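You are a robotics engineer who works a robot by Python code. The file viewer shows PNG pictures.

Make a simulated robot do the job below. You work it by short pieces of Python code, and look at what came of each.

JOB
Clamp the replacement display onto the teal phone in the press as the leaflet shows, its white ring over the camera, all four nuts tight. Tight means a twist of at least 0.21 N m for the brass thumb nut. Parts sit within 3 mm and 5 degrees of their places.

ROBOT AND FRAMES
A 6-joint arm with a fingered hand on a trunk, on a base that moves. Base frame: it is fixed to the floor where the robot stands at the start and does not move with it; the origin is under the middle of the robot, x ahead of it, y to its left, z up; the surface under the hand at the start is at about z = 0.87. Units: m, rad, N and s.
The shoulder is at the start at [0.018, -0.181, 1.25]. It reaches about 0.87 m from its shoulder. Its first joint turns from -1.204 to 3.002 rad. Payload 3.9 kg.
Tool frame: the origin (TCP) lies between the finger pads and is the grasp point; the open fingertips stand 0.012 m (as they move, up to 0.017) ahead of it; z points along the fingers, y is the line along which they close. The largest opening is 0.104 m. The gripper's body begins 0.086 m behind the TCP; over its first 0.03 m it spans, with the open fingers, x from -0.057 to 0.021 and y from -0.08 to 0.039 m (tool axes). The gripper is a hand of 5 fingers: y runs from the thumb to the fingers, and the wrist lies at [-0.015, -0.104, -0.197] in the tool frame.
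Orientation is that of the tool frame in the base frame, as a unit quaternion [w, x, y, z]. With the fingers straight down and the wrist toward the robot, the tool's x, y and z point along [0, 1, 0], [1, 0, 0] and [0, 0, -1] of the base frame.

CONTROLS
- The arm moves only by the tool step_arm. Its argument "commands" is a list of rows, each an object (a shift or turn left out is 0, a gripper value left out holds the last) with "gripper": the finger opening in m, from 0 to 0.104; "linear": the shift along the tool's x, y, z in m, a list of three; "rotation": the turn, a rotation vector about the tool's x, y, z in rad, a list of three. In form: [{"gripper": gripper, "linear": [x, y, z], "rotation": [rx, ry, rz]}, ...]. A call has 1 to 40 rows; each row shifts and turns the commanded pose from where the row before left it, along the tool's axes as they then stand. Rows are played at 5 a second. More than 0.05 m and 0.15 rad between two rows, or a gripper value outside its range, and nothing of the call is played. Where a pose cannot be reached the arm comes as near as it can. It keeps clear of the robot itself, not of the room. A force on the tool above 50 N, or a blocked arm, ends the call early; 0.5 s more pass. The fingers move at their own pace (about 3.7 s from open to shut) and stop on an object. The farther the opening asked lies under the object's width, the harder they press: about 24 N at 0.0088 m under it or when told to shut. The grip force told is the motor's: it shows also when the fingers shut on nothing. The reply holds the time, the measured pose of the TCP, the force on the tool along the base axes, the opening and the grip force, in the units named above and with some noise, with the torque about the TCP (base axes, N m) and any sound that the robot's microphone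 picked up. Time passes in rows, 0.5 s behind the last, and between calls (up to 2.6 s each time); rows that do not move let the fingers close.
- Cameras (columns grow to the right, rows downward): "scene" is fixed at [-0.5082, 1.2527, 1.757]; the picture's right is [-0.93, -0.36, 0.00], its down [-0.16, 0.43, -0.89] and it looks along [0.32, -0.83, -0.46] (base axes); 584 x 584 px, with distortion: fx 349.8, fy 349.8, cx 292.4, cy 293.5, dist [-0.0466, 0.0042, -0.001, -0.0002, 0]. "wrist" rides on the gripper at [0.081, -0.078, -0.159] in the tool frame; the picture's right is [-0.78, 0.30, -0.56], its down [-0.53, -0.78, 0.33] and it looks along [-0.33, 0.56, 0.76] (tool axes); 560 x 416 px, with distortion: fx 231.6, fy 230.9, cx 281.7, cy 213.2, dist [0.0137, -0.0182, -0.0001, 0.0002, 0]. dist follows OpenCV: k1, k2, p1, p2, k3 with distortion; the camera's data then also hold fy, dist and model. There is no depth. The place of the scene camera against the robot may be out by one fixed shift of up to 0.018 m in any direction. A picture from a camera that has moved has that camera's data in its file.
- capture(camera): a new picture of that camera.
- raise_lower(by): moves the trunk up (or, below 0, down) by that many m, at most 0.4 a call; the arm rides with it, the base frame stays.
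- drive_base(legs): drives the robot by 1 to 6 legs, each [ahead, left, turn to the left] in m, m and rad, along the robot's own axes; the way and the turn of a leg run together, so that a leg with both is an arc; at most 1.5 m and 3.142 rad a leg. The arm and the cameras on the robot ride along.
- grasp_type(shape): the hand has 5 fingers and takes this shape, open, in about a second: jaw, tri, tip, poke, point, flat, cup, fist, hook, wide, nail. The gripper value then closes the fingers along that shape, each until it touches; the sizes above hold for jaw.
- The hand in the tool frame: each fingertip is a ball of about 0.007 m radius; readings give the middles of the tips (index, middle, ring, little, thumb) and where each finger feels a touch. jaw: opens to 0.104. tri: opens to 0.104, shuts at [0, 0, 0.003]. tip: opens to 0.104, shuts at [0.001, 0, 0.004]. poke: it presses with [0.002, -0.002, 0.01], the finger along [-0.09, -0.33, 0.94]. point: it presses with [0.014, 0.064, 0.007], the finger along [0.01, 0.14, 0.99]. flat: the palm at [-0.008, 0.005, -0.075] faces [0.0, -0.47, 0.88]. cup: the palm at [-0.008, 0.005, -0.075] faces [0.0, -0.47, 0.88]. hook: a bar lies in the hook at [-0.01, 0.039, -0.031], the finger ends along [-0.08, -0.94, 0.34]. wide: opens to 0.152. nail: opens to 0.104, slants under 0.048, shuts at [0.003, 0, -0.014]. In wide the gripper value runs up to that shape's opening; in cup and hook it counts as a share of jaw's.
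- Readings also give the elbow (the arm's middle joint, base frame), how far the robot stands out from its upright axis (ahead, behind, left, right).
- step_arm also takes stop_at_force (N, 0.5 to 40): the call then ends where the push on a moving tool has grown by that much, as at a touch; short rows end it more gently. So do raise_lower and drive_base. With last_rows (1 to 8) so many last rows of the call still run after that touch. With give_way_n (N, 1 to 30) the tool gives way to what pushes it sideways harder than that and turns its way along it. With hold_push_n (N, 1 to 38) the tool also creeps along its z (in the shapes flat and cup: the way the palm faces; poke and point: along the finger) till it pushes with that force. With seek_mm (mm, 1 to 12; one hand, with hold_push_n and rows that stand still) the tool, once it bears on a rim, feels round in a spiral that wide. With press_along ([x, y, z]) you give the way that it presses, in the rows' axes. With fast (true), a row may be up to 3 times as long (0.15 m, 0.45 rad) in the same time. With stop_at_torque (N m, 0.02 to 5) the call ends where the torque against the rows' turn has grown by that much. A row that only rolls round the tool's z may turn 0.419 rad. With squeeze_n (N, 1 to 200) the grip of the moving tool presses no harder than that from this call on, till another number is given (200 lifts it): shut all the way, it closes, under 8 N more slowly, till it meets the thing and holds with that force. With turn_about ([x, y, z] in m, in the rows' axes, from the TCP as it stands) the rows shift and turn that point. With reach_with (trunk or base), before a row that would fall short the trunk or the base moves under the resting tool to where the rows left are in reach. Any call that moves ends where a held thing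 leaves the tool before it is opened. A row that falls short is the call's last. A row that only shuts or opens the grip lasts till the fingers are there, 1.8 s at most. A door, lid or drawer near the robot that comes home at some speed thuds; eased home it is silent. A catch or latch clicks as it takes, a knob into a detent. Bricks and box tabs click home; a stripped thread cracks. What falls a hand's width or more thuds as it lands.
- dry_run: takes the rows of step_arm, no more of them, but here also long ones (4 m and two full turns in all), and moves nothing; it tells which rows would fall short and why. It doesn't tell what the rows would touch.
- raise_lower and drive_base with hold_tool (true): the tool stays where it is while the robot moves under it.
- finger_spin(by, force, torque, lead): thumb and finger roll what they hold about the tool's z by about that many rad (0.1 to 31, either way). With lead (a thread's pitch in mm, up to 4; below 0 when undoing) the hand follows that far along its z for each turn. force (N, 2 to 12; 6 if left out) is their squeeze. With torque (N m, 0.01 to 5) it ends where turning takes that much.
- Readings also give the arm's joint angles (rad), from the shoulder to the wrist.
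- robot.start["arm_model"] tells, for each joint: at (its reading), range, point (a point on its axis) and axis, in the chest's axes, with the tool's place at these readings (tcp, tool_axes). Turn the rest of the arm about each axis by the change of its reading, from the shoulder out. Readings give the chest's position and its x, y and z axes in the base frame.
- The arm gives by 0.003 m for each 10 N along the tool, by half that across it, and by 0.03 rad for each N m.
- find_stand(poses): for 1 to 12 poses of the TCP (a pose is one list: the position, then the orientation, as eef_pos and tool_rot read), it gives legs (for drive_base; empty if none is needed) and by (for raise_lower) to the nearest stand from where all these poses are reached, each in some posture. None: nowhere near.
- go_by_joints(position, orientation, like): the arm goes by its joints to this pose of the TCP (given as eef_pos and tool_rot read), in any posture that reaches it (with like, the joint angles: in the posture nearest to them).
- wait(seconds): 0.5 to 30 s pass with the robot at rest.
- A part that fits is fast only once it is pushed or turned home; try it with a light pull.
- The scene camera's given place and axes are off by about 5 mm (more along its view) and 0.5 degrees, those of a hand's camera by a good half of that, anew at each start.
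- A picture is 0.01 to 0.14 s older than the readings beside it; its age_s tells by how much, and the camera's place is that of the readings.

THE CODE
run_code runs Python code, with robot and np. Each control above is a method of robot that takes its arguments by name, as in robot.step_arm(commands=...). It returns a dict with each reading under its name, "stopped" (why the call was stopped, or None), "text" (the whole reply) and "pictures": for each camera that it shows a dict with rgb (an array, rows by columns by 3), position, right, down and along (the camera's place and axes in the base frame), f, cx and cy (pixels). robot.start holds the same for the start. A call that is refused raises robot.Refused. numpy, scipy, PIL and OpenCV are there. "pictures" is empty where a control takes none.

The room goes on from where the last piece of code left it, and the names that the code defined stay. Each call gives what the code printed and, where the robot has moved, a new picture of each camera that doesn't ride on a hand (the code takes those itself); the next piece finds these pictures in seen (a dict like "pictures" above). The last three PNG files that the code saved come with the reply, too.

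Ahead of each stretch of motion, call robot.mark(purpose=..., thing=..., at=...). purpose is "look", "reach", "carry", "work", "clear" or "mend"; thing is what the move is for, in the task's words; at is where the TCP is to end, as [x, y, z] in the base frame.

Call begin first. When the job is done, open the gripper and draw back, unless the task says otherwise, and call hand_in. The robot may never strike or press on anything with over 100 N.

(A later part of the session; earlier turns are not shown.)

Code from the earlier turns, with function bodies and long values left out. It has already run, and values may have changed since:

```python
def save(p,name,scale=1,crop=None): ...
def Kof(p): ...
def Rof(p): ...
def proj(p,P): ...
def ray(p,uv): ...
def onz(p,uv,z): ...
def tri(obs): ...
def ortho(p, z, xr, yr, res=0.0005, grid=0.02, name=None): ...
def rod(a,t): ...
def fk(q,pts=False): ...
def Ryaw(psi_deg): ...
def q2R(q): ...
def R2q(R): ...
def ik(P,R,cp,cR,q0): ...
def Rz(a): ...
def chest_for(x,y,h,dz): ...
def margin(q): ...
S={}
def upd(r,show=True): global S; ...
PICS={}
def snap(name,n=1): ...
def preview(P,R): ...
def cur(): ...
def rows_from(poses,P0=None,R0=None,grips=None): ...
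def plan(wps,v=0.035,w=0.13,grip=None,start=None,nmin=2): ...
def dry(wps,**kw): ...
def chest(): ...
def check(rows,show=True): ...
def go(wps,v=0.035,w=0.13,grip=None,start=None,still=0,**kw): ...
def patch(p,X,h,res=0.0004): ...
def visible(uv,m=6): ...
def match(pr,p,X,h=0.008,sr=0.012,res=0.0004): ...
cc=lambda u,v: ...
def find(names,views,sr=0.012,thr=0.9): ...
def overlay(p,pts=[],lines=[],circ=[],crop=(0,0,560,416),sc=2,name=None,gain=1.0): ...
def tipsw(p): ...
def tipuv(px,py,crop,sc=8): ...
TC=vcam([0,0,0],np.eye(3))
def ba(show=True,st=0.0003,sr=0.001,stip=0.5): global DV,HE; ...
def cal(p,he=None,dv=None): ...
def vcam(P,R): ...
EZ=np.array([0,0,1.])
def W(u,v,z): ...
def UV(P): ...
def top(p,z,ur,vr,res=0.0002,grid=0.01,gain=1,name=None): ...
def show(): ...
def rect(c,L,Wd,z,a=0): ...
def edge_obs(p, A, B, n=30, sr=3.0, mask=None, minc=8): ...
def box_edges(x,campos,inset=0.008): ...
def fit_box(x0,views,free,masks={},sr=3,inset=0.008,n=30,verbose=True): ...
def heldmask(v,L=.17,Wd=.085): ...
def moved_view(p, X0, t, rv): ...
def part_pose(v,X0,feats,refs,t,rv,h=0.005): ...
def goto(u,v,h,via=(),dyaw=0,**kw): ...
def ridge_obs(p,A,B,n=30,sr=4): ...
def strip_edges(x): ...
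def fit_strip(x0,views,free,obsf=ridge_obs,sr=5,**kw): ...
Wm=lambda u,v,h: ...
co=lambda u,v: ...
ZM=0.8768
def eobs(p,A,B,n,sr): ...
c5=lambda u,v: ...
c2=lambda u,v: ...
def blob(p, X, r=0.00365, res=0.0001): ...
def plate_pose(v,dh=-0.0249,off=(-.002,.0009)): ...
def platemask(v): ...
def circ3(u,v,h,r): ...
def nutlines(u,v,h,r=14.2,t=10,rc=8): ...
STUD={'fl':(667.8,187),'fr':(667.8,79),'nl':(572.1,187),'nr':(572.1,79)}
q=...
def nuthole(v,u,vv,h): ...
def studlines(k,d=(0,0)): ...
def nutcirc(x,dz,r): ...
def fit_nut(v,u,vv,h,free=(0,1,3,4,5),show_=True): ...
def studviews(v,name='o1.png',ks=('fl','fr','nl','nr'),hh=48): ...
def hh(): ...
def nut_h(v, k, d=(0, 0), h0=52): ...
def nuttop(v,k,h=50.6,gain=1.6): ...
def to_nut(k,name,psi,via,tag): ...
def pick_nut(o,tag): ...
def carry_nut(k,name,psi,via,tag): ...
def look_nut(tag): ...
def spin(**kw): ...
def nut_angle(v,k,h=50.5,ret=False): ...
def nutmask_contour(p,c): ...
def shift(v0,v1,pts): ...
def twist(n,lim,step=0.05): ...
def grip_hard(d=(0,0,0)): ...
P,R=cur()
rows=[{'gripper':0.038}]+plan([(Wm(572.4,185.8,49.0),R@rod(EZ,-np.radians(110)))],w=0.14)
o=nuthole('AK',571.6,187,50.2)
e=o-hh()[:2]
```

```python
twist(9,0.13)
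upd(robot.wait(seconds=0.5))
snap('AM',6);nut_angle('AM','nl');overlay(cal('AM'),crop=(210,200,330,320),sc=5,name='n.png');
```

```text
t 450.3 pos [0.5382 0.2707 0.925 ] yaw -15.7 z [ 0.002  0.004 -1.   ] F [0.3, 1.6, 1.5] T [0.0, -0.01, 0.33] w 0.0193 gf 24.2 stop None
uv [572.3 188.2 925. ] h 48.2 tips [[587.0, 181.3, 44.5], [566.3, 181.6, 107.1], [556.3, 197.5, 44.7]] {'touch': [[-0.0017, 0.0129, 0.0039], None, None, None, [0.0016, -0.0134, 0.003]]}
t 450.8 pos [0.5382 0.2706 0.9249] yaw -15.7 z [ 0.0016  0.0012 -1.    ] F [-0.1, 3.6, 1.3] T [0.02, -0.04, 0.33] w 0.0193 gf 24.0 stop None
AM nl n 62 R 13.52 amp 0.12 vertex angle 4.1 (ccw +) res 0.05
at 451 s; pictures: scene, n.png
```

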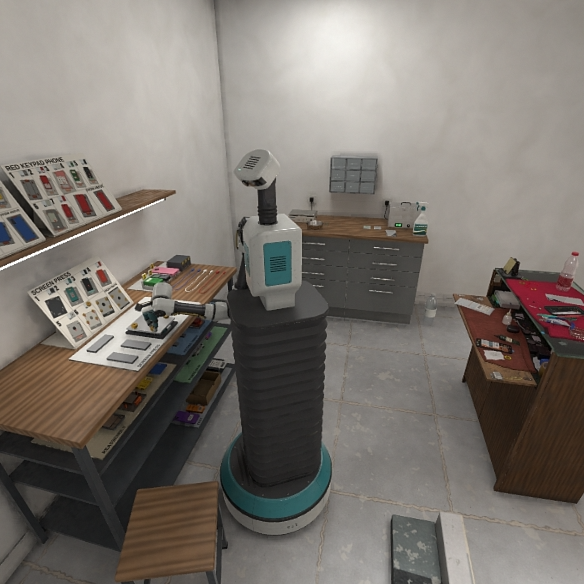

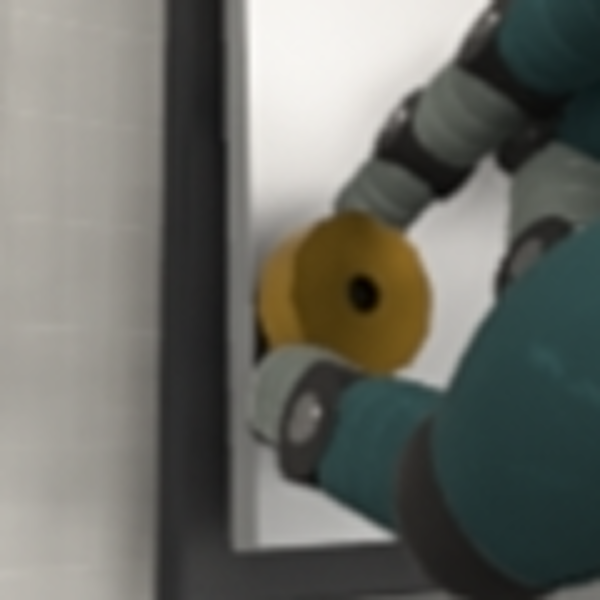

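```python
robot.mark(purpose='clear',thing='third brass thumb nut',at=Wm(*STUD['nl'],49).tolist())
upd(robot.step_arm(commands=[{'gripper':0.042}]));show()
snap('AN',6);nut_angle('AN','nl');nut_angle('AN','fl')
assert S['gripper_width']>0.036
o=to_nut('n4','fourth brass thumb nut',30,[(Wm(595,158,95),-8),(Wm(700,-5,92),20)],'AO')
```

```text
t 452.4 pos [0.5379 0.2688 0.9259] yaw -16.3 z [ 0.0016  0.0012 -1.    ] F [0.5, 0.4, 0.3] T [-0.02, 0.01, -0.01] w 0.0434 gf 0.0 stop None
uv [571.7 186.3 925.9] h 49.1 tips [[596.4, 175.2, 44.6], [565.6, 179.8, 96.1], [545.2, 198.3, 45.9]] {'mean force': [0.11, 0.76, 0.37]}
AN nl n 89 R 13.42 amp 0.14 vertex angle 6.0 (ccw +) res 0.04
AN fl n 89 R 13.41 amp 0.10 vertex angle -14.7 (ccw +) res 0.06
t 457.8 pos [0.7522 0.0236 0.9133] yaw 30.0 z [-0.0057 -0.0059 -1.    ] F [0.0, -0.3, 0.9] T [0.01, -0.01, 0.01] w 0.0434 gf 0.1 stop None
uv [747.4 -87.8 913.3] h 36.5 tips [[772.5, -77.7, 31.8], [748.2, -96.4, 83.5], [720.4, -98.7, 33.5]] {'mean force': [-0.15, 0.14, 0.0]}
nut hole [749.8 -87.7] r 3.11 score 0.94 rel tcp [2.4 0.2] tool [-0.7  2.5 20.2]
at 458 s; pictures: scene, n.png
```

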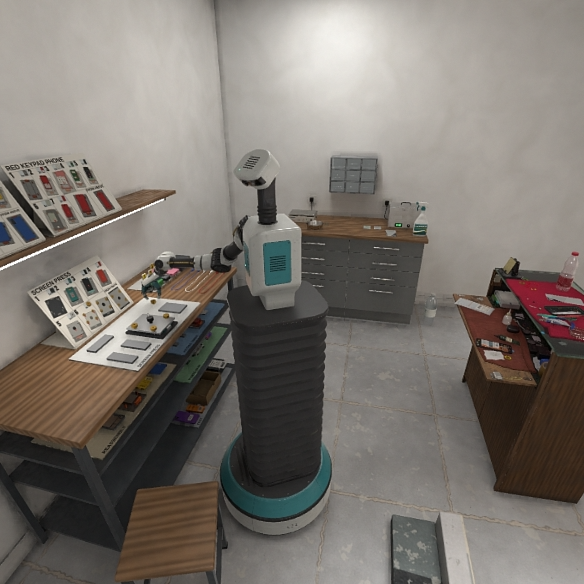

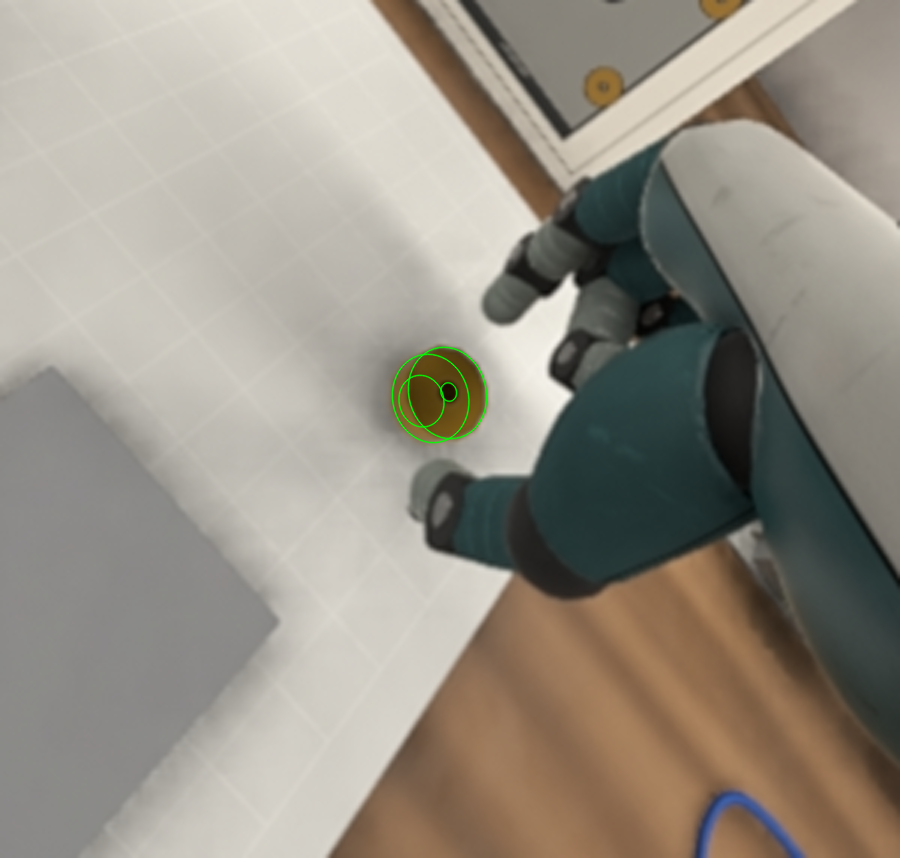

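```python
DH=pick_nut(np.array([748.6,-88.0]),'AP')
carry_nut('fr','fourth brass thumb nut',92,[(Wm(725,-40,78),45),(Wm(675,65,88),85)],'AQ')
u=hh();fit_nut('AQ',u[0],u[1],u[2]+DH);
```

```text
t 459.4 pos [0.7544 0.0242 0.8926] yaw 30.0 z [-0.0047 -0.0042 -1.    ] F [-0.3, -0.9, -0.4] T [0.02, 0.0, 0.01] w 0.0434 gf 0.0 stop None
uv [749.7 -87.6 892.6] h 15.8 tips [[774.8, -77.5, 11.1], [750.4, -96.3, 62.8], [722.7, -98.4, 12.8]] {}
nut hole [749.8 -88.3] r 3.14 score 0.95 rel tcp [ 0.1 -0.7] tool [-0.7 -0.2 -0.5]
t 460.8 pos [0.7542 0.0241 0.8925] yaw 30.0 z [-0.0057 -0.0059 -1.    ] F [-0.1, -0.6, -0.3] T [0.01, -0.01, 0.01] w 0.0223 gf 8.2 stop None
uv [749.5 -87.6 892.5] h 15.7 tips [[766.3, -80.8, 11.9], [750.3, -97.3, 69.9], [732.6, -93.9, 12.5]] {'mean force': [0.01, -0.05, 0.01], 'touch': [[0.0005, 0.0131, 0.0042], None, None, None, [0.0004, -0.0129, 0.0022]]}
nut hole [749.7 -88.6] r 3.15 score 0.95 rel tcp [ 0.2 -0.9] tool [-1.  -0.1 -0.6]
t 464.1 pos [0.648  0.1777 0.9561] yaw 92.1 z [ 0.0039  0.0041 -1.    ] F [-0.3, 0.0, -1.0] T [-0.02, 0.03, 0.0] w 0.0221 gf 7.8 stop None
uv [667.1  80.  956.1] h 79.3 tips [[669.0, 98.1, 75.7], [675.7, 76.7, 138.1], [664.7, 62.1, 75.9]] {'mean force': [-0.46, 0.27, -0.31], 'touch': [[-0.0003, 0.0128, 0.0036], None, None, None, [-0.0004, -0.0117, 0.0034]]}
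nut hole [668.   80.1] r 3.30 score 0.79 rel tcp [0.9 0.1] tool [-0.9  0.2 -0.6]
AQ top [668.   80.1  79.9] bottom [668.   80.1  63.9] tilt [ 0.  -0.1] r,t [13.5 10. ] tool top [-0.8  0.2 -0.6] axis [ 0.002 -0.003  1.   ] rms 0.12
at 464 s; pictures: scene, o1.png, n.png
```

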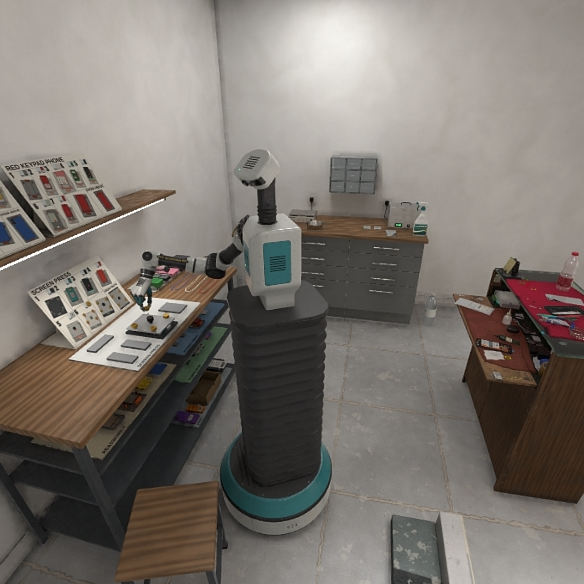

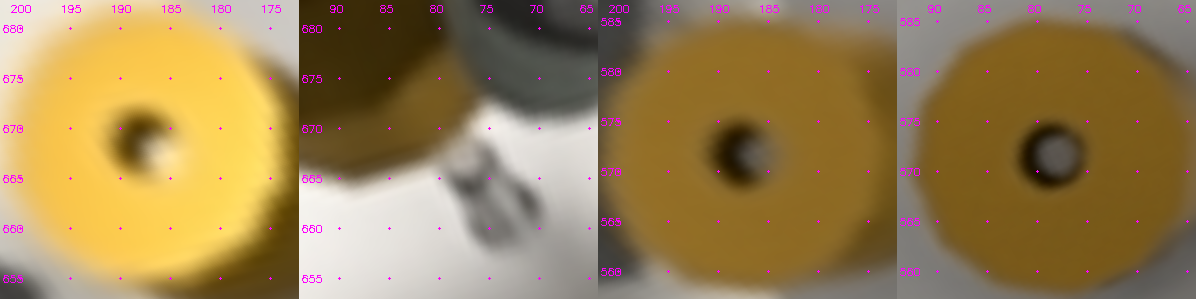

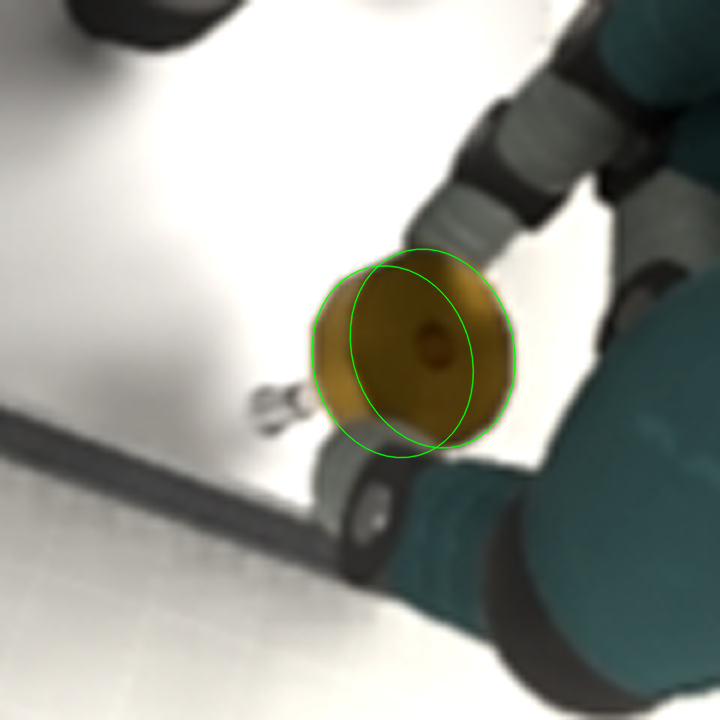

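```python
u=hh();goto(u[0]-1.0,u[1]-2.0,67,via=[(u[0]-1.0,u[1]-2.0,75)],sp=0.004,stop_at_force=3,still=1)
o=look_nut('AR')
d=shift('AQ','AR',[(571.6,78.3,50),(571.6,186.5,50),(667.3,186,50),(525,65.5,5)])
e=np.array([667.3,77.8])+d-o;print(e)
assert np.linalg.norm(e)<1.8
u=hh();goto(u[0]+e[0]*.8,u[1]+e[1]*.8,52.7,via=[(u[0]+e[0]*.8,u[1]+e[1]*.8,u[2]-1.2)],sp=0.0018,stop_at_force=2.5,still=3)
o=look_nut('AS');nut_h('AS','fr',(-.5,-.7),54)
```

```text
t 465.6 pos [0.648  0.1765 0.9455] yaw 92.1 z [ 0.0039  0.0041 -1.    ] F [-0.1, -0.4, -0.4] T [-0.02, -0.01, 0.01] w 0.0221 gf 7.8 stop None
uv [667.   78.8 945.5] h 68.7 tips [[668.8, 96.9, 65.1], [675.5, 75.5, 127.5], [664.6, 61.0, 65.3]] {'touch': [[-0.0005, 0.0126, 0.0038], None, None, None, [-0.0003, -0.012, 0.003]]}
nut hole [667.2  78.4] r 3.25 score 0.86 rel tcp [ 0.2 -0.4] tool [-0.3 -0.4 -0.6]
(571.6, 78.3, 50) [-0.1  0.7] 0.98
(571.6, 186.5, 50) [-0.3  0.5] 0.99
(667.3, 186, 50) [-0.3  0.9] 0.99
(525, 65.5, 5) [-0.2  0.7] 1.0
[-0.1678  0.1481]
t 468.4 pos [0.648  0.1762 0.9282] yaw 92.1 z [ 0.0039  0.0041 -1.    ] F [1.2, -0.2, 1.8] T [0.02, -0.03, 0.02] w 0.0217 gf 8.0 stop None
uv [666.9  78.5 928.2] h 51.4 tips [[668.8, 96.6, 47.8], [675.5, 75.2, 110.2], [664.5, 60.7, 48.0]] {'mean force': [0.69, 0.29, 1.09], 'touch': [[0.0001, 0.014, 0.004], None, None, None, [-0.0001, -0.0118, 0.0034]]}
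nut hole [667.9  78.6] r 3.06 score 0.96 rel tcp [1.  0.2] tool [-1.   0.3 -0.6]
AS fr top h 53.0 miss 0.1 score 0.99
at 468 s; pictures: scene, o1.png, n.png
```

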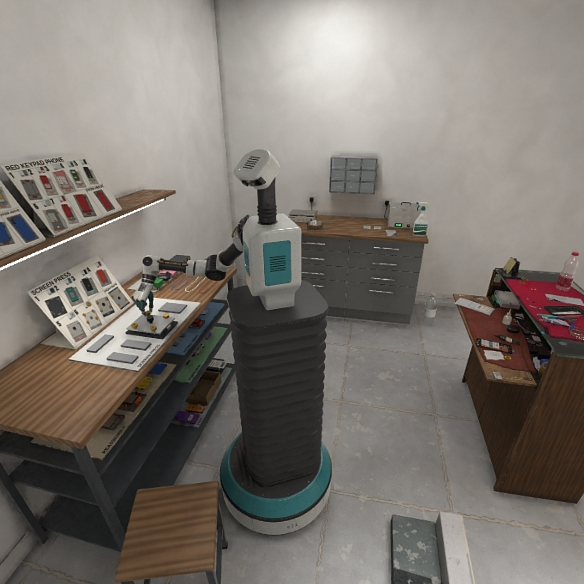

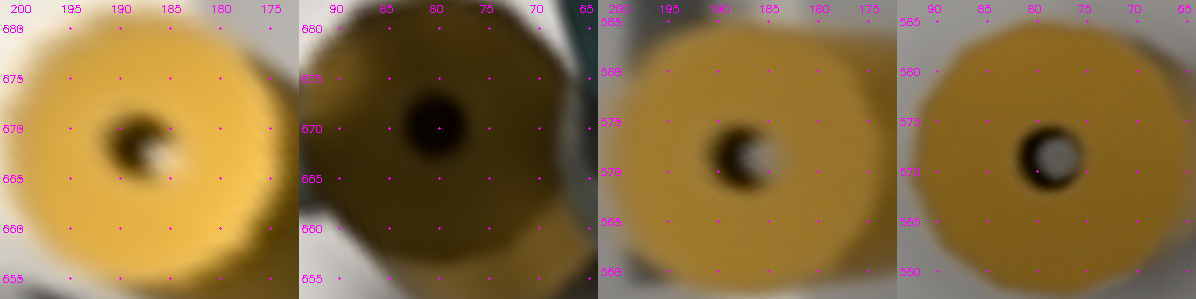

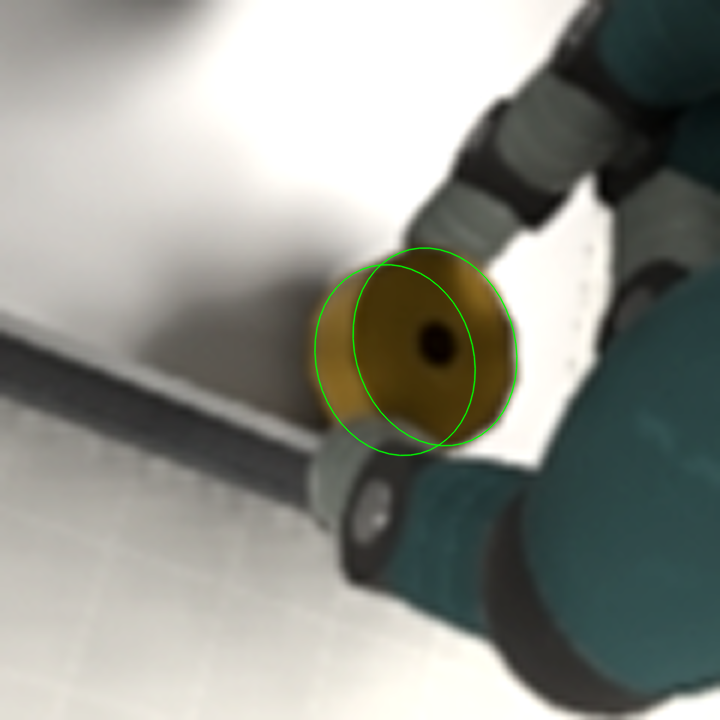

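```python
robot.mark(purpose='work',thing='fourth brass thumb nut',at=Wm(*STUD['fr'],49).tolist())
spin(by=22,force=6,lead=0.7)
snap('AT',8);nut_h('AT','fr',(-.5,-.7),51);nut_angle('AT','fr');o=nuthole('AT',667.3,78.5,50.3)
overlay(cal('AT'),crop=(210,200,330,320),sc=6,name='n.png');
check([{'rotation':[0,0,0.15]} for _ in range(22)]);
```

```text
t 527.6 pos [0.6489 0.1752 0.9279] yaw 92.1 z [ 0.004   0.0021 -1.    ] F [0.2, 0.3, 1.0] T [-0.02, 0.0, -0.05] w 0.0283 gf 0.1 stop None
uv [667.7  77.4 927.9] h 51.1 tips [[670.0, 99.9, 47.1], [676.1, 73.0, 103.0], [664.5, 55.5, 47.9]] {}
fingers rolled: 20.612
strokes: 30
AT fr top h 49.9 miss 0.4 score 0.94
AT fr n 68 R 13.46 amp 0.12 vertex angle -10.0 (ccw +) res 0.07
nut hole [666.8  78.5] r 3.07 score 0.91 rel tcp [-0.8  1.1] tool [1.  1.  0.8]
[0.63 0.72 0.8  0.85 0.88 0.88 0.87 0.84 0.8  0.75 0.7  0.65 0.6  0.54 0.48 0.42 0.36 0.3  0.24 0.2  0.16 0.14] [ 0.81  0.17  0.    0.67 -0.41 -1.87  2.16]
at 528 s; pictures: scene, n.png
```

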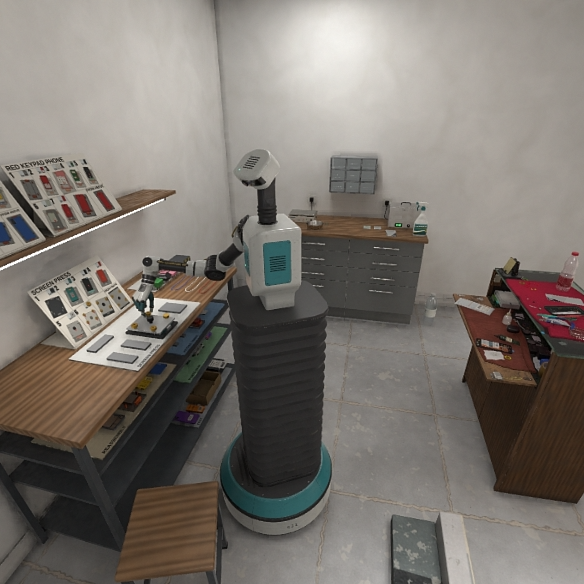

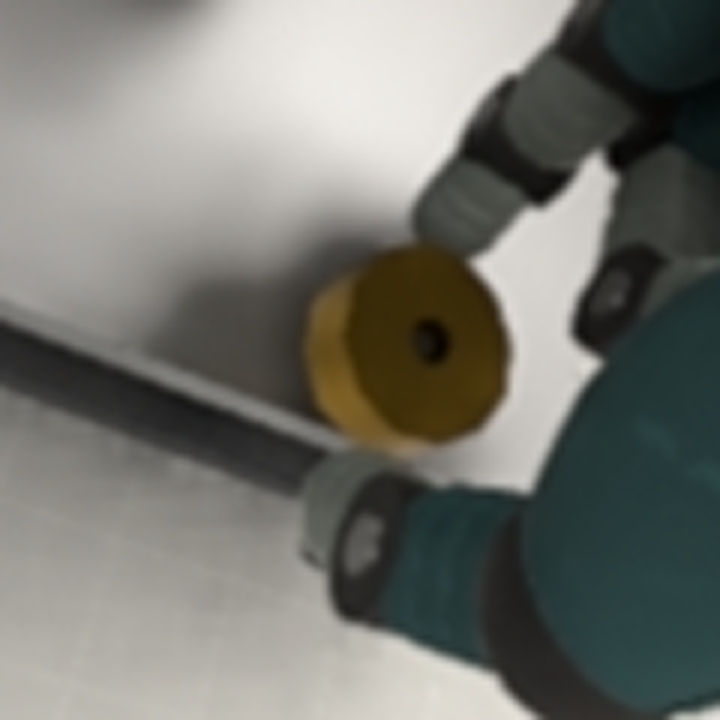

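```python
spin(by=2.0,force=9)
snap('AU',6);nut_angle('AU','fr');o=nuthole('AU',667.3,78.5,50.3)
e=o-hh()[:2];assert np.linalg.norm(e)<3
grip_hard((e[0]*0.5,e[1]*0.5,-1.2))
assert hh()[2]<50.6
twist(12,0.3,0.08)
snap('AV',6);nut_angle('AV','fr');overlay(cal('AV'),crop=(210,200,330,320),sc=5,name='n.png');
```

```text
t 536.6 pos [0.6486 0.1754 0.9277] yaw 92.1 z [ 0.004   0.0021 -1.    ] F [0.2, 0.2, -0.7] T [0.03, -0.03, -0.01] w 0.0315 gf 0.0 stop it turns too hard, or the strokes slip, at about 0.20 N m
uv [667.4  77.6 927.7] h 50.9 tips [[667.8, 100.0, 47.1], [674.5, 73.6, 100.9], [666.6, 55.2, 48.4]] {'mean force': [0.17, 0.89, 0.05]}
fingers rolled: 1.71
strokes: 3
stopped: it turns too hard, or the strokes slip, at about 0.20 N m
AU fr n 68 R 13.28 amp 0.14 vertex angle -4.8 (ccw +) res 0.05
nut hole [666.6  78.3] r 3.16 score 0.87 rel tcp [-0.8  0.7] tool [0.9 0.6 0.6]
t 538.1 pos [0.6463 0.1758 0.9258] yaw 92.1 z [ 0.0019  0.004  -1.    ] F [-3.0, 1.7, -0.1] T [0.05, 0.0, -0.03] w 0.0213 gf 24.0 stop None
uv [665.2  78.3 925.8] h 49.0 tips [[664.4, 96.0, 45.3], [673.1, 73.8, 103.1], [662.4, 61.3, 46.1]] {'mean force': [-1.84, 1.15, 0.07], 'touch': [[0.0008, 0.0128, 0.0047], None, None, None, [-0.0014, -0.0127, 0.002]]}
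t 541.5 pos [0.6445 0.1794 0.925 ] yaw 55.0 z [-0.0046  0.0119 -0.9999] F [-5.3, 3.2, 2.2] T [0.05, 0.02, 0.22] w 0.0188 gf 24.5 stop stopped in row 9: the torque grew by the amount asked; the commanded pose is now the measured one
uv [663.9  82.2 925. ] h 48.2 tips [[672.9, 94.4, 44.6], [668.6, 74.1, 106.4], [651.9, 70.3, 45.4]] {'touch': [[0.0, 0.0119, 0.0039], None, None, None, [-0.0002, -0.0122, 0.0021]]}
AV fr n 67 R 13.32 amp 0.21 vertex angle 4.2 (ccw +) res 0.07
at 542 s; pictures: scene, n.png
```

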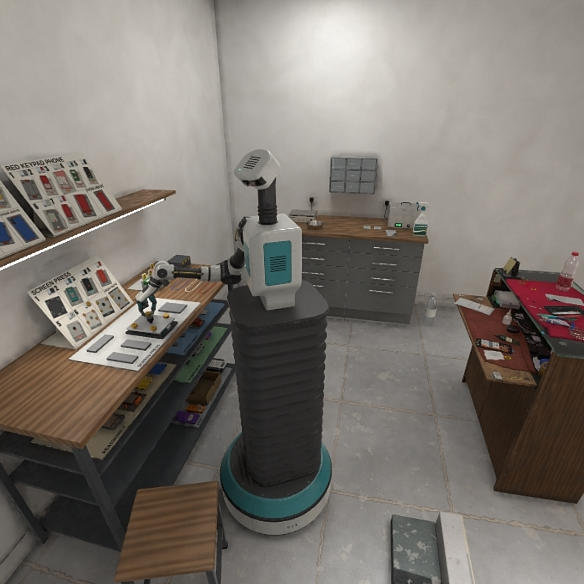

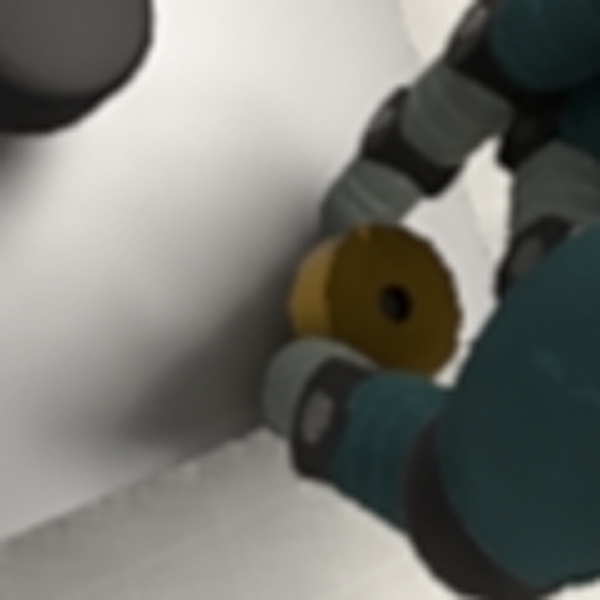

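```python
robot.mark(purpose='mend',thing='fourth brass thumb nut',at=Wm(*STUD['fr'],49).tolist())
rows=[{'gripper':0.038}]+plan([(Wm(667.5,78.6,48.8),72)],w=0.12)
upd(robot.step_arm(commands=rows+[{}]));show()
snap('AW',6);o=nuthole('AW',667.3,78.5,50.1);nut_angle('AW','fr')
print(shift('AQ','AW',[(571.6,78.3,50),(571.6,186.5,50),(667.3,186,50)]))
overlay(cal('AW'),crop=(210,200,330,320),sc=5,name='n.png');
# where the nut's hole showed in the good grips
for v,k in(('Z','nr'),('Z2','nr'),('AH','nl'),('AI','nl'),('AL','nl'),('AM','nl'),('AG','nl'),('AK','nl'),('Y','nr'),('AU','fr'),('AW','fr')):
    p=cal(v);X,_,_=blob(p,Wm(*STUD[k],50),r=0.003);print(v,np.round(proj(p,X)[0],1),round((p['tcp'][2]-ZM)*1e3,1))
```

```text
t 544.5 pos [0.6495 0.1778 0.9251] yaw 71.6 z [ 0.0062  0.001  -1.    ] F [0.4, 0.0, -0.6] T [0.0, 0.01, 0.01] w 0.0316 gf 0.1 stop None
uv [668.6  79.8 925.1] h 48.3 tips [[682.7, 105.4, 41.7], [675.0, 72.1, 95.4], [656.1, 55.3, 45.1]] {}
nut hole [668.5  78.4] r 3.01 score 0.93 rel tcp [-0.2 -1.4] tool [-0.5 -1.4 -1.8]
AW fr n 70 R 13.50 amp 0.18 vertex angle 7.6 (ccw +) res 0.04
(571.6, 78.3, 50) [1.2 0.8] 0.96
(571.6, 186.5, 50) [1.3 0.6] 0.99
(667.3, 186, 50) [1.4 0.7] 0.97
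[1.2775 0.6686]
Z [282.2 256.9] 49.7
Z2 [281.2 257. ] 49.7
AH [281.6 256.7] 49.0
AI [281.8 257.3] 48.8
AL [281.2 257.5] 47.9
AM [282.3 258.3] 48.1
AG [281.3 257.2] 47.8
AK [279.6 256.7] 50.2
Y [280.2 257.4] 49.5
AU [281.4 256.8] 50.9
AW [282.3 258.3] 48.3
at 545 s; pictures: scene, n.png
```

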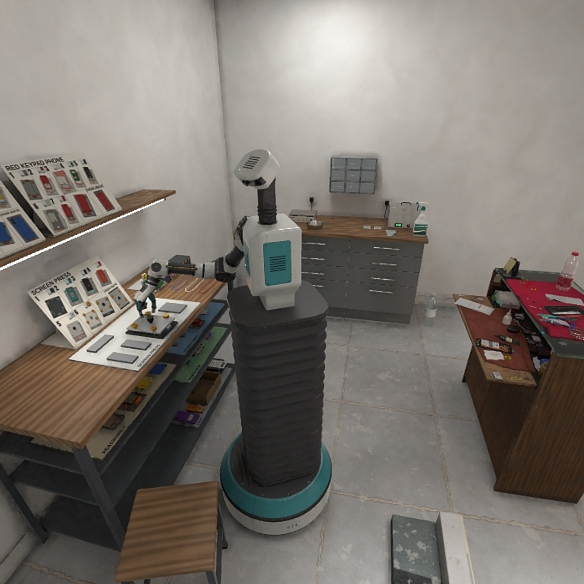

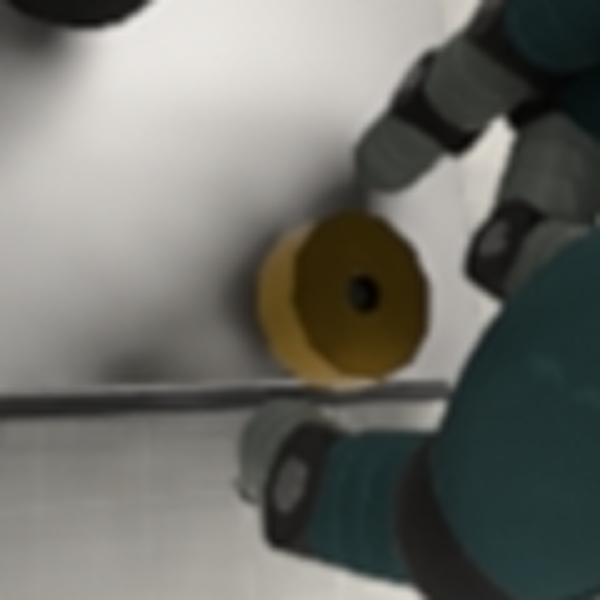

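```python
robot.mark(purpose='work',thing='fourth brass thumb nut',at=Wm(*STUD['fr'],49).tolist())
grip_hard((0.2,-0.8,0.3))
def holepx(tag,k):
    snap(tag,6);p=cal(tag);X,_,_=blob(p,Wm(*STUD[k],50),r=0.003);q=proj(p,X)[0];print('hole px',np.round(q,1));nut_angle(tag,k);overlay(p,crop=(210,200,330,320),sc=5,name='n.png');return q
q=holepx('AX','fr');assert np.linalg.norm(q-[281.5,257.3])<2.5
twist(13,0.36)
q=holepx('AY','fr')
```

```text
t 546.6 pos [0.6494 0.1765 0.9261] yaw 71.4 z [ 0.0069  0.0049 -1.    ] F [1.8, 2.3, 1.1] T [0.08, -0.08, -0.09] w 0.01 gf 24.0 stop None
uv [668.4  78.6 926.1] h 49.3 tips [[675.9, 91.7, 43.6], [674.1, 71.6, 102.9], [657.5, 62.6, 46.5]] {'mean force': [2.36, 2.49, 0.12], 'touch': [[0.0007, 0.0124, 0.0062], None, None, None, [0.0003, -0.0155, 0.0033]]}
Traceback (most recent call last):
  File "code94", line 3, in <module>
    grip_hard((0.2,-0.8,0.3))
    ~~~~~~~~~^^^^^^^^^^^^^^^^
  File "code83", line 5, in grip_hard
    assert S['touch'][0] and S['touch'][4] and S['gripper_width']>0.016
           ^^^^^^^^^^^^^^^^^^^^^^^^^^^^^^^^^^^^^^^^^^^^^^^^^^^^^^^^^^^^
AssertionError
at 547 s; pictures: scene
```

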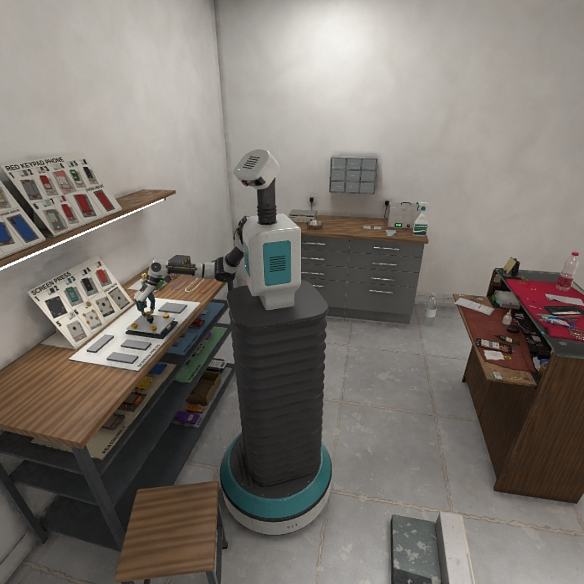

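```python
def holepx(tag,k):
    snap(tag,6);p=cal(tag);X,_,_=blob(p,Wm(*STUD[k],50),r=0.003);q=proj(p,X)[0];print('hole px',np.round(q,1));nut_angle(tag,k);overlay(p,crop=(210,200,330,320),sc=5,name='n.png');return q
q=holepx('AX','fr');print(S['text'])
save(np.hstack([PICS[k]['rgb'][160:330,220:370] for k in ('AL','AW','AX')]),'w1.png',3)
```

```text
hole px [280.6 258.6]
AX fr n 59 R 13.37 amp 0.13 vertex angle 7.8 (ccw +) res 0.03
time_s: 546.6
eef_pos: [0.6494, 0.1765, 0.9261]
tool_rot: [0.003, 0.162, 0.987, 0.003]
wrist_force: [1.8, 2.3, 1.1]
mean force: [2.36, 2.49, 0.12]
ft_torque: [0.08, -0.08, -0.09]
gripper_width: 0.01
gripper_force: 24.0
shape: tip
fingertips: [[-0.0007, 0.0151, 0.0058], [-0.0085, -0.0032, -0.0536], [-0.0251, -0.0066, -0.0621], [-0.0352, -0.0077, -0.0666], [0.0024, -0.0192, 0.0027]]
touch: [[0.0007, 0.0124, 0.0062], -, -, -, [0.0003, -0.0155, 0.0033]]
joint angles: [0.297, 0.672, 0.0, 1.445, 1.049, -1.248, -0.689]
elbow: [0.3303, -0.0328, 1.1132]
joints allow a turn about the tool's z of: [3.142, -0.873]
trunk travel left (down, up): [-0.454, 0.003]
robot x, y, heading: [0.0007, 0.2096, 0.663]
stands out: [0.549, 0.304, 0.286, 0.54]
chest position: [-0.0198, 0.1823, 1.3509]
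chest axes: [[0.7873, 0.6166, -0.0015], [-0.6166, 0.7873, 0.0035], [0.0034, -0.0018, 1.0]]
at 547 s; pictures: n.png, w1.png
```

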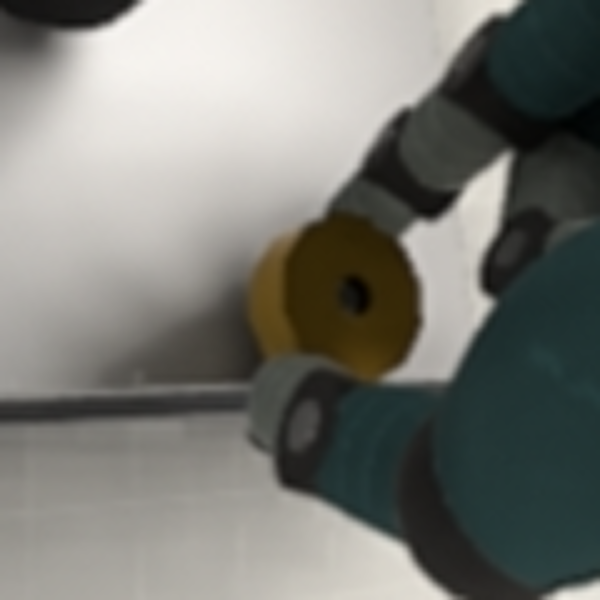

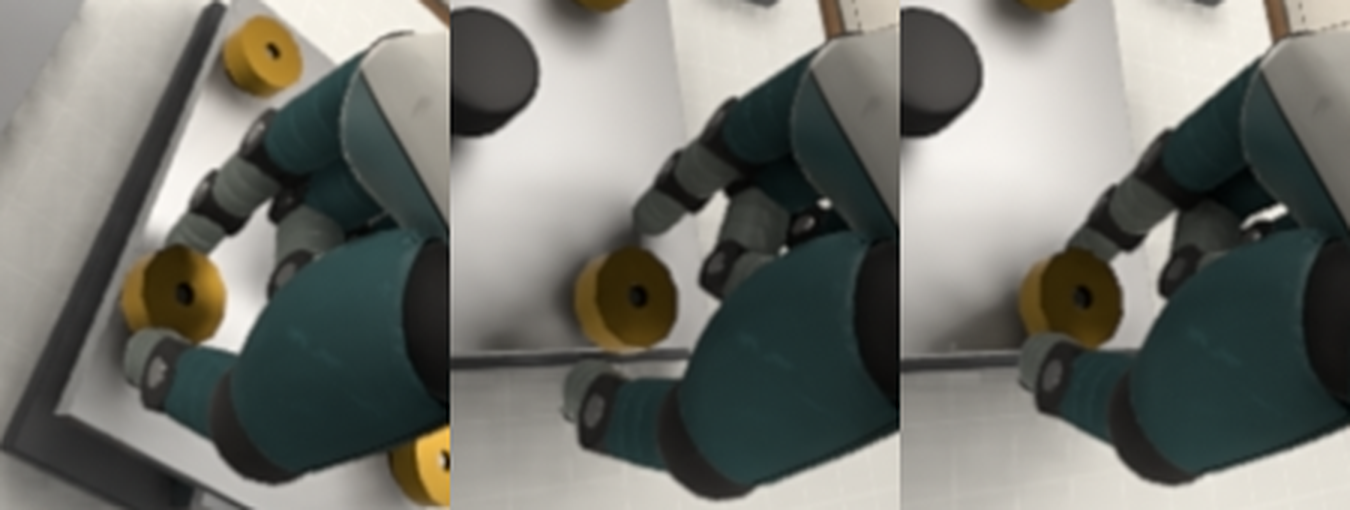

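```python
def twist(n,lim,step=0.05,about=None):
    rows=[{'rotation':[0,0,step]} for _ in range(n)]
    d=robot.dry_run(commands=rows)['text'];assert 'would fall short: row' not in d,d
    kw={} if about is None else {'turn_about':about}
    upd(robot.step_arm(commands=rows,stop_at_torque=lim,**kw));show()
twist(12,0.42,about=[0.0005,-0.0012,0])
q=holepx('AY','fr')
```

```text
t 549.8 pos [0.6495 0.1763 0.9262] yaw 37.5 z [ 0.0116  0.001  -0.9999] F [4.8, 4.9, -0.4] T [0.11, -0.05, 0.21] w 0.0095 gf 24.0 stop None
uv [668.4  78.4 926.2] h 49.4 tips [[682.0, 85.1, 43.8], [670.7, 69.3, 108.2], [652.5, 68.2, 47.4]] {'touch': [[-0.0001, 0.0105, 0.0068], None, None, None, [-0.0013, -0.0152, 0.0019]]}
hole px [281.  259.3]
AY fr n 58 R 13.42 amp 0.16 vertex angle -2.4 (ccw +) res 0.05
at 550 s; pictures: scene, n.png
```

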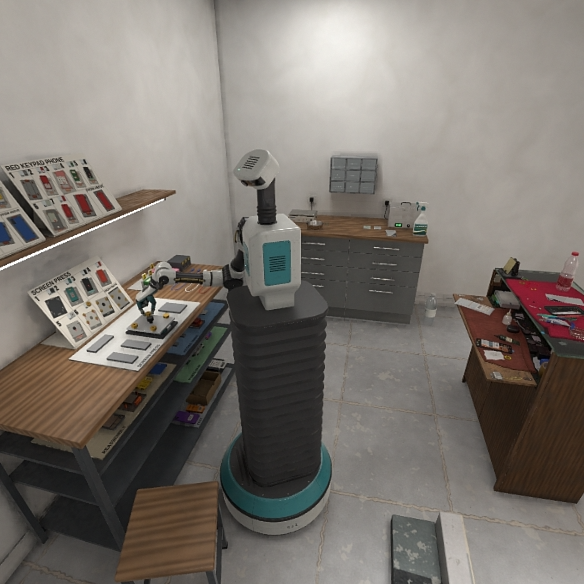

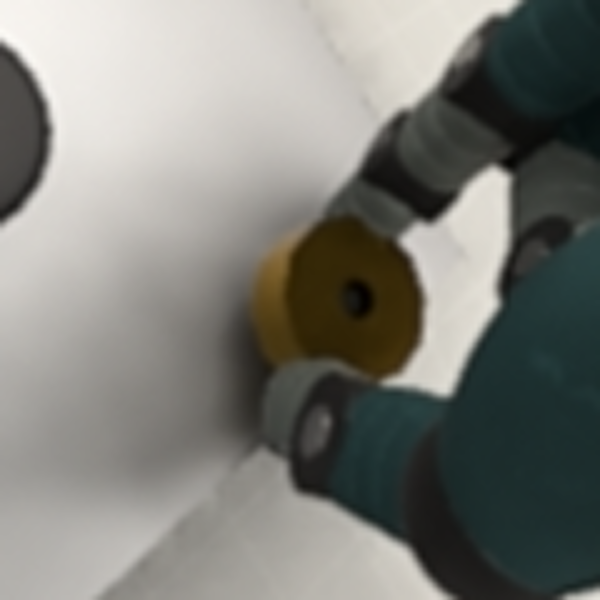

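```python
twist(10,0.16,about=[-0.0003,-0.002,0])
upd(robot.wait(seconds=0.5))
q=holepx('AZ','fr')
```

```text
t 551.9 pos [0.6504 0.1773 0.9257] yaw 24.4 z [ 0.0094  0.0035 -1.    ] F [1.6, 1.7, -0.3] T [0.1, -0.04, 0.41] w 0.0094 gf 24.1 stop stopped in row 6: the torque grew by the amount asked; the commanded pose is now the measured one
uv [669.5  79.2 925.7] h 48.9 tips [[684.2, 82.7, 43.3], [669.7, 69.6, 107.7], [650.5, 73.6, 44.8]] {'touch': [[-0.0003, 0.0115, 0.0069], None, None, None, [0.001, -0.0144, 0.0034]]}
t 552.5 pos [0.6506 0.1775 0.9258] yaw 24.4 z [ 0.0094  0.0035 -1.    ] F [2.1, 0.4, 0.0] T [0.03, 0.0, 0.37] w 0.0087 gf 24.2 stop None
hole px [280.3 260.2]
AZ fr n 58 R 13.22 amp 0.15 vertex angle -8.7 (ccw +) res 0.05
at 552 s; pictures: scene, n.png
```

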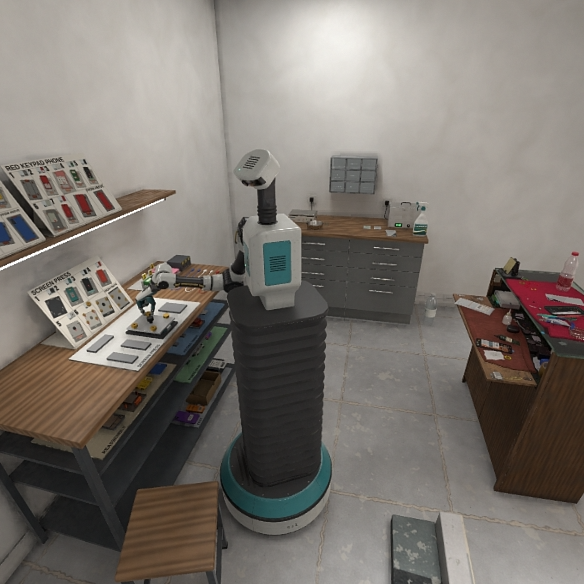

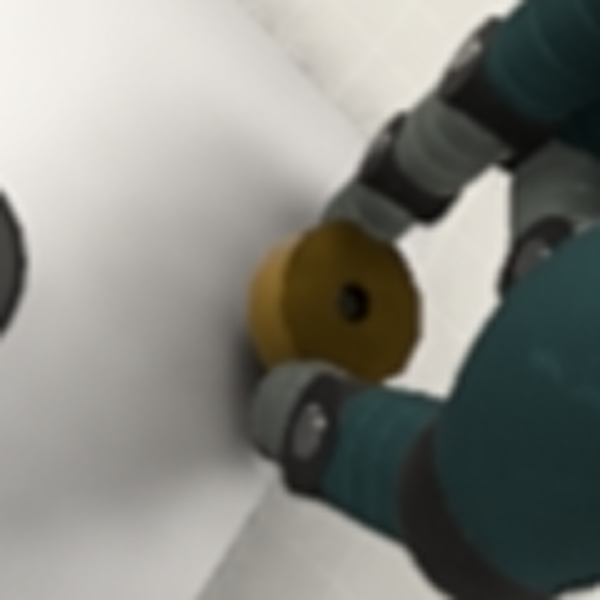

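```python
robot.mark(purpose='clear',thing='fourth brass thumb nut',at=Wm(*STUD['fr'],49).tolist())
upd(robot.step_arm(commands=[{'gripper':0.044}]));show();print(S['fingertips'])
snap('BA',6);nut_angle('BA','fr')
assert not S.get('touch')
robot.mark(purpose='reach',thing='first brass thumb nut',at=Wm(*STUD['fl'],49).tolist())
u=hh();P,R=cur()
go([(Wm(u[0],u[1],70),R),(Wm(672,133,84),55),(Wm(667.5,186.8,74),80),(Wm(667.5,186.8,66),80)],v=0.018,still=1);show();print(S['fingertips'])
snap('BB',6);o=nuthole('BB',667.5,187,50.3);nut_angle('BB','fl')
overlay(cal('BB'),crop=(0,100,400,416),sc=2.6,name='w1.png');
```

```text
t 554.0 pos [0.6496 0.1786 0.9258] yaw 23.7 z [ 0.0083  0.0017 -1.    ] F [0.1, 0.5, -0.4] T [-0.02, 0.0, 0.01] w 0.0453 gf 0.0 stop None
uv [668.9  80.6 925.8] h 49.0 tips [[697.3, 87.6, 45.6], [667.3, 71.4, 95.5], [639.9, 72.2, 45.8]] {'mean force': [0.76, 0.61, -0.08]}
[[-0.0007, 0.0292, 0.0036], [-0.0086, -0.0035, -0.0465], [-0.0246, -0.008, -0.0564], [-0.0364, -0.0082, -0.0616], [-0.0005, -0.0302, 0.003]]
BA fr n 89 R 13.37 amp 0.17 vertex angle -9.1 (ccw +) res 0.04
t 556.6 pos [0.6345 0.2811 0.9431] yaw 80.1 z [-0.0025 -0.0058 -1.    ] F [-0.2, 0.1, -0.2] T [0.01, 0.04, -0.01] w 0.045 gf 0.1 stop None
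uv [669.1 184.2 943.1] h 66.3 tips [[678.9, 211.7, 62.5], [676.3, 178.4, 112.8], [660.0, 155.4, 63.5]] {}
[[-0.0007, 0.0292, 0.0036], [-0.0086, -0.0035, -0.0465], [-0.0246, -0.008, -0.0564], [-0.0364, -0.0082, -0.0616], [-0.0005, -0.0302, 0.003]]
nut hole [667.4 185.4] r 3.04 score 0.94 rel tcp [-1.7  1.2] tool [ 1.9  0.7 16. ]
BB fl n 89 R 13.35 amp 0.12 vertex angle 14.9 (ccw +) res 0.06
at 557 s; pictures: scene, w1.png
```

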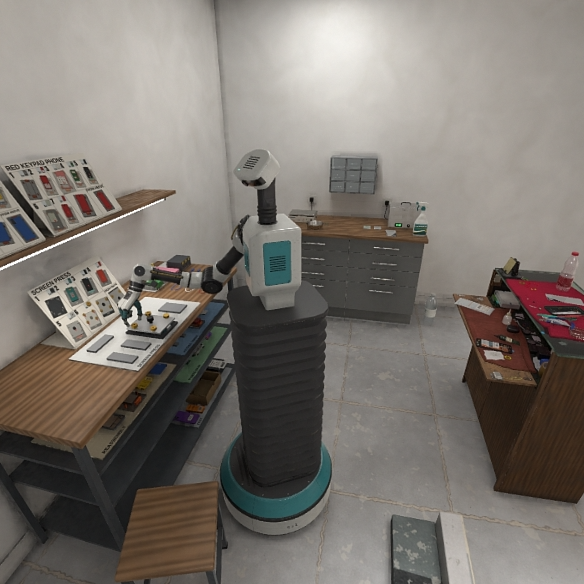

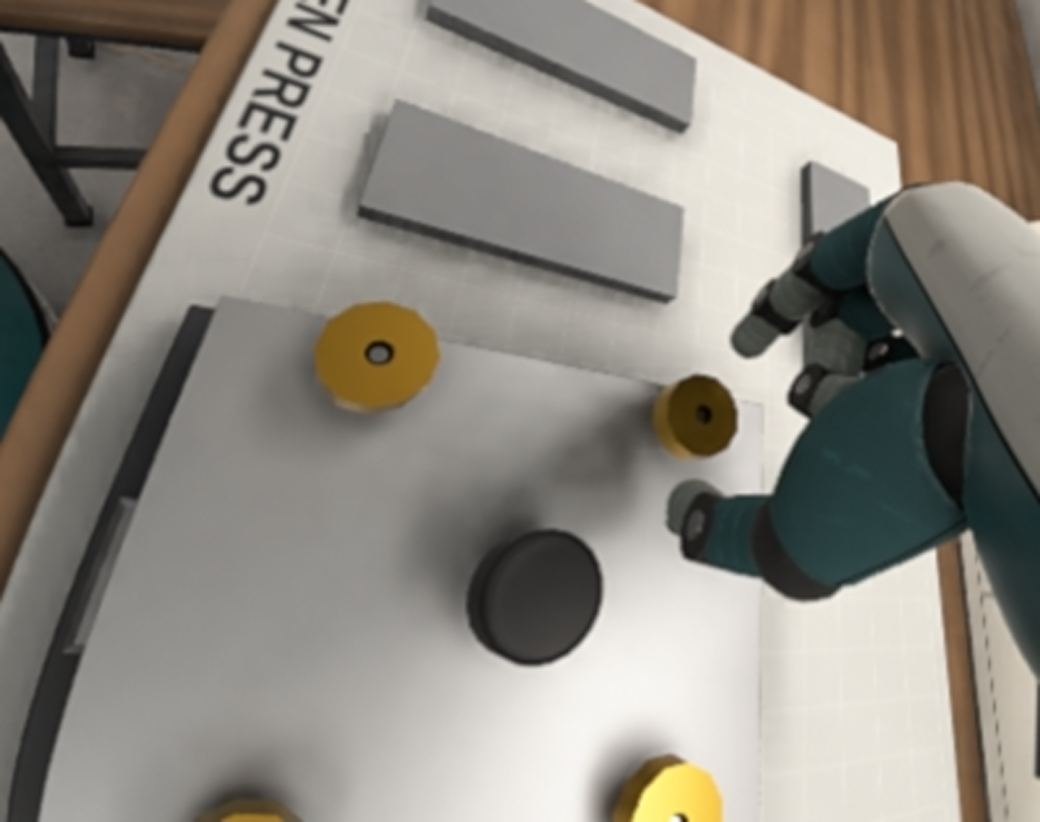

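```python
u=hh();goto(u[0]-1.2,u[1]+1.2,48.8,via=[(u[0]-1.2,u[1]+1.2,60)],sp=0.005,stop_at_force=4,grip=0.038,still=1)
assert S['stopped'] is None
q=holepx('BC','fl')
def px_off(q,ref=(281.3,257.2)):
    c=cal(TC);f=lambda uv:(lambda d:c['position']+d*(-0.0015-c['position'][2])/d[2])(ray(c,uv))
    return UV(cur()[1]@(f(q)-f(ref)))[:2]*1e3
e=px_off(q);print(e);assert np.linalg.norm(e)<3
robot.mark(purpose='work',thing='first brass thumb nut',at=Wm(*STUD['fl'],49).tolist())
grip_hard((e[0]*.7,e[1]*.7,0))
q=holepx('BD','fl');assert np.linalg.norm(q-[281.5,257.3])<2.2
twist(10,0.38)
q=holepx('BE','fl')
```

```text
t 558.1 pos [0.6314 0.2808 0.9245] yaw 80.0 z [-0.0043 -0.0036 -1.    ] F [0.1, 0.4, -0.3] T [0.04, 0.01, -0.03] w 0.036 gf 0.1 stop None
uv [666.  184.4 924.5] h 47.7 tips [[673.9, 207.5, 42.2], [673.2, 178.5, 94.2], [657.7, 159.1, 44.5]] {}
hole px [283.8 256.8]
BC fl n 73 R 13.38 amp 0.15 vertex angle -13.5 (ccw +) res 0.05
[2.4092 0.7366]
t 559.9 pos [0.6337 0.2834 0.9254] yaw 80.0 z [-0.0043 -0.0036 -1.    ] F [-1.0, 0.2, -0.2] T [0.02, 0.02, 0.06] w 0.0222 gf 10.6 stop None
uv [668.6 186.6 925.4] h 48.6 tips [[672.5, 203.0, 45.5], [676.4, 180.3, 103.4], [663.6, 169.1, 46.7]] {'mean force': [-0.16, 1.17, -0.14], 'touch': [[0.0009, 0.013, 0.0031], None, None, None, [-0.0014, -0.0138, 0.0016]]}
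hole px [281.8 257.2]
BD fl n 63 R 13.44 amp 0.14 vertex angle -3.0 (ccw +) res 0.05
t 562.3 pos [0.6356 0.2828 0.9239] yaw 51.5 z [-0.0038  0.0013 -1.    ] F [-0.4, -0.6, 0.2] T [0.02, -0.02, 0.03] w 0.0255 gf 10.5 stop None
uv [670.4 185.7 923.9] h 47.1 tips [[682.5, 197.7, 44.0], [674.0, 177.7, 106.1], [655.4, 172.1, 45.4]] {'touch': [[0.0005, 0.0124, 0.0032], None, None, None, [-0.0011, -0.0141, 0.0017]]}
hole px [281.4 257.8]
BE fl n 80 R 13.40 amp 0.11 vertex angle -4.1 (ccw +) res 0.06
at 562 s; pictures: scene, n.png
```

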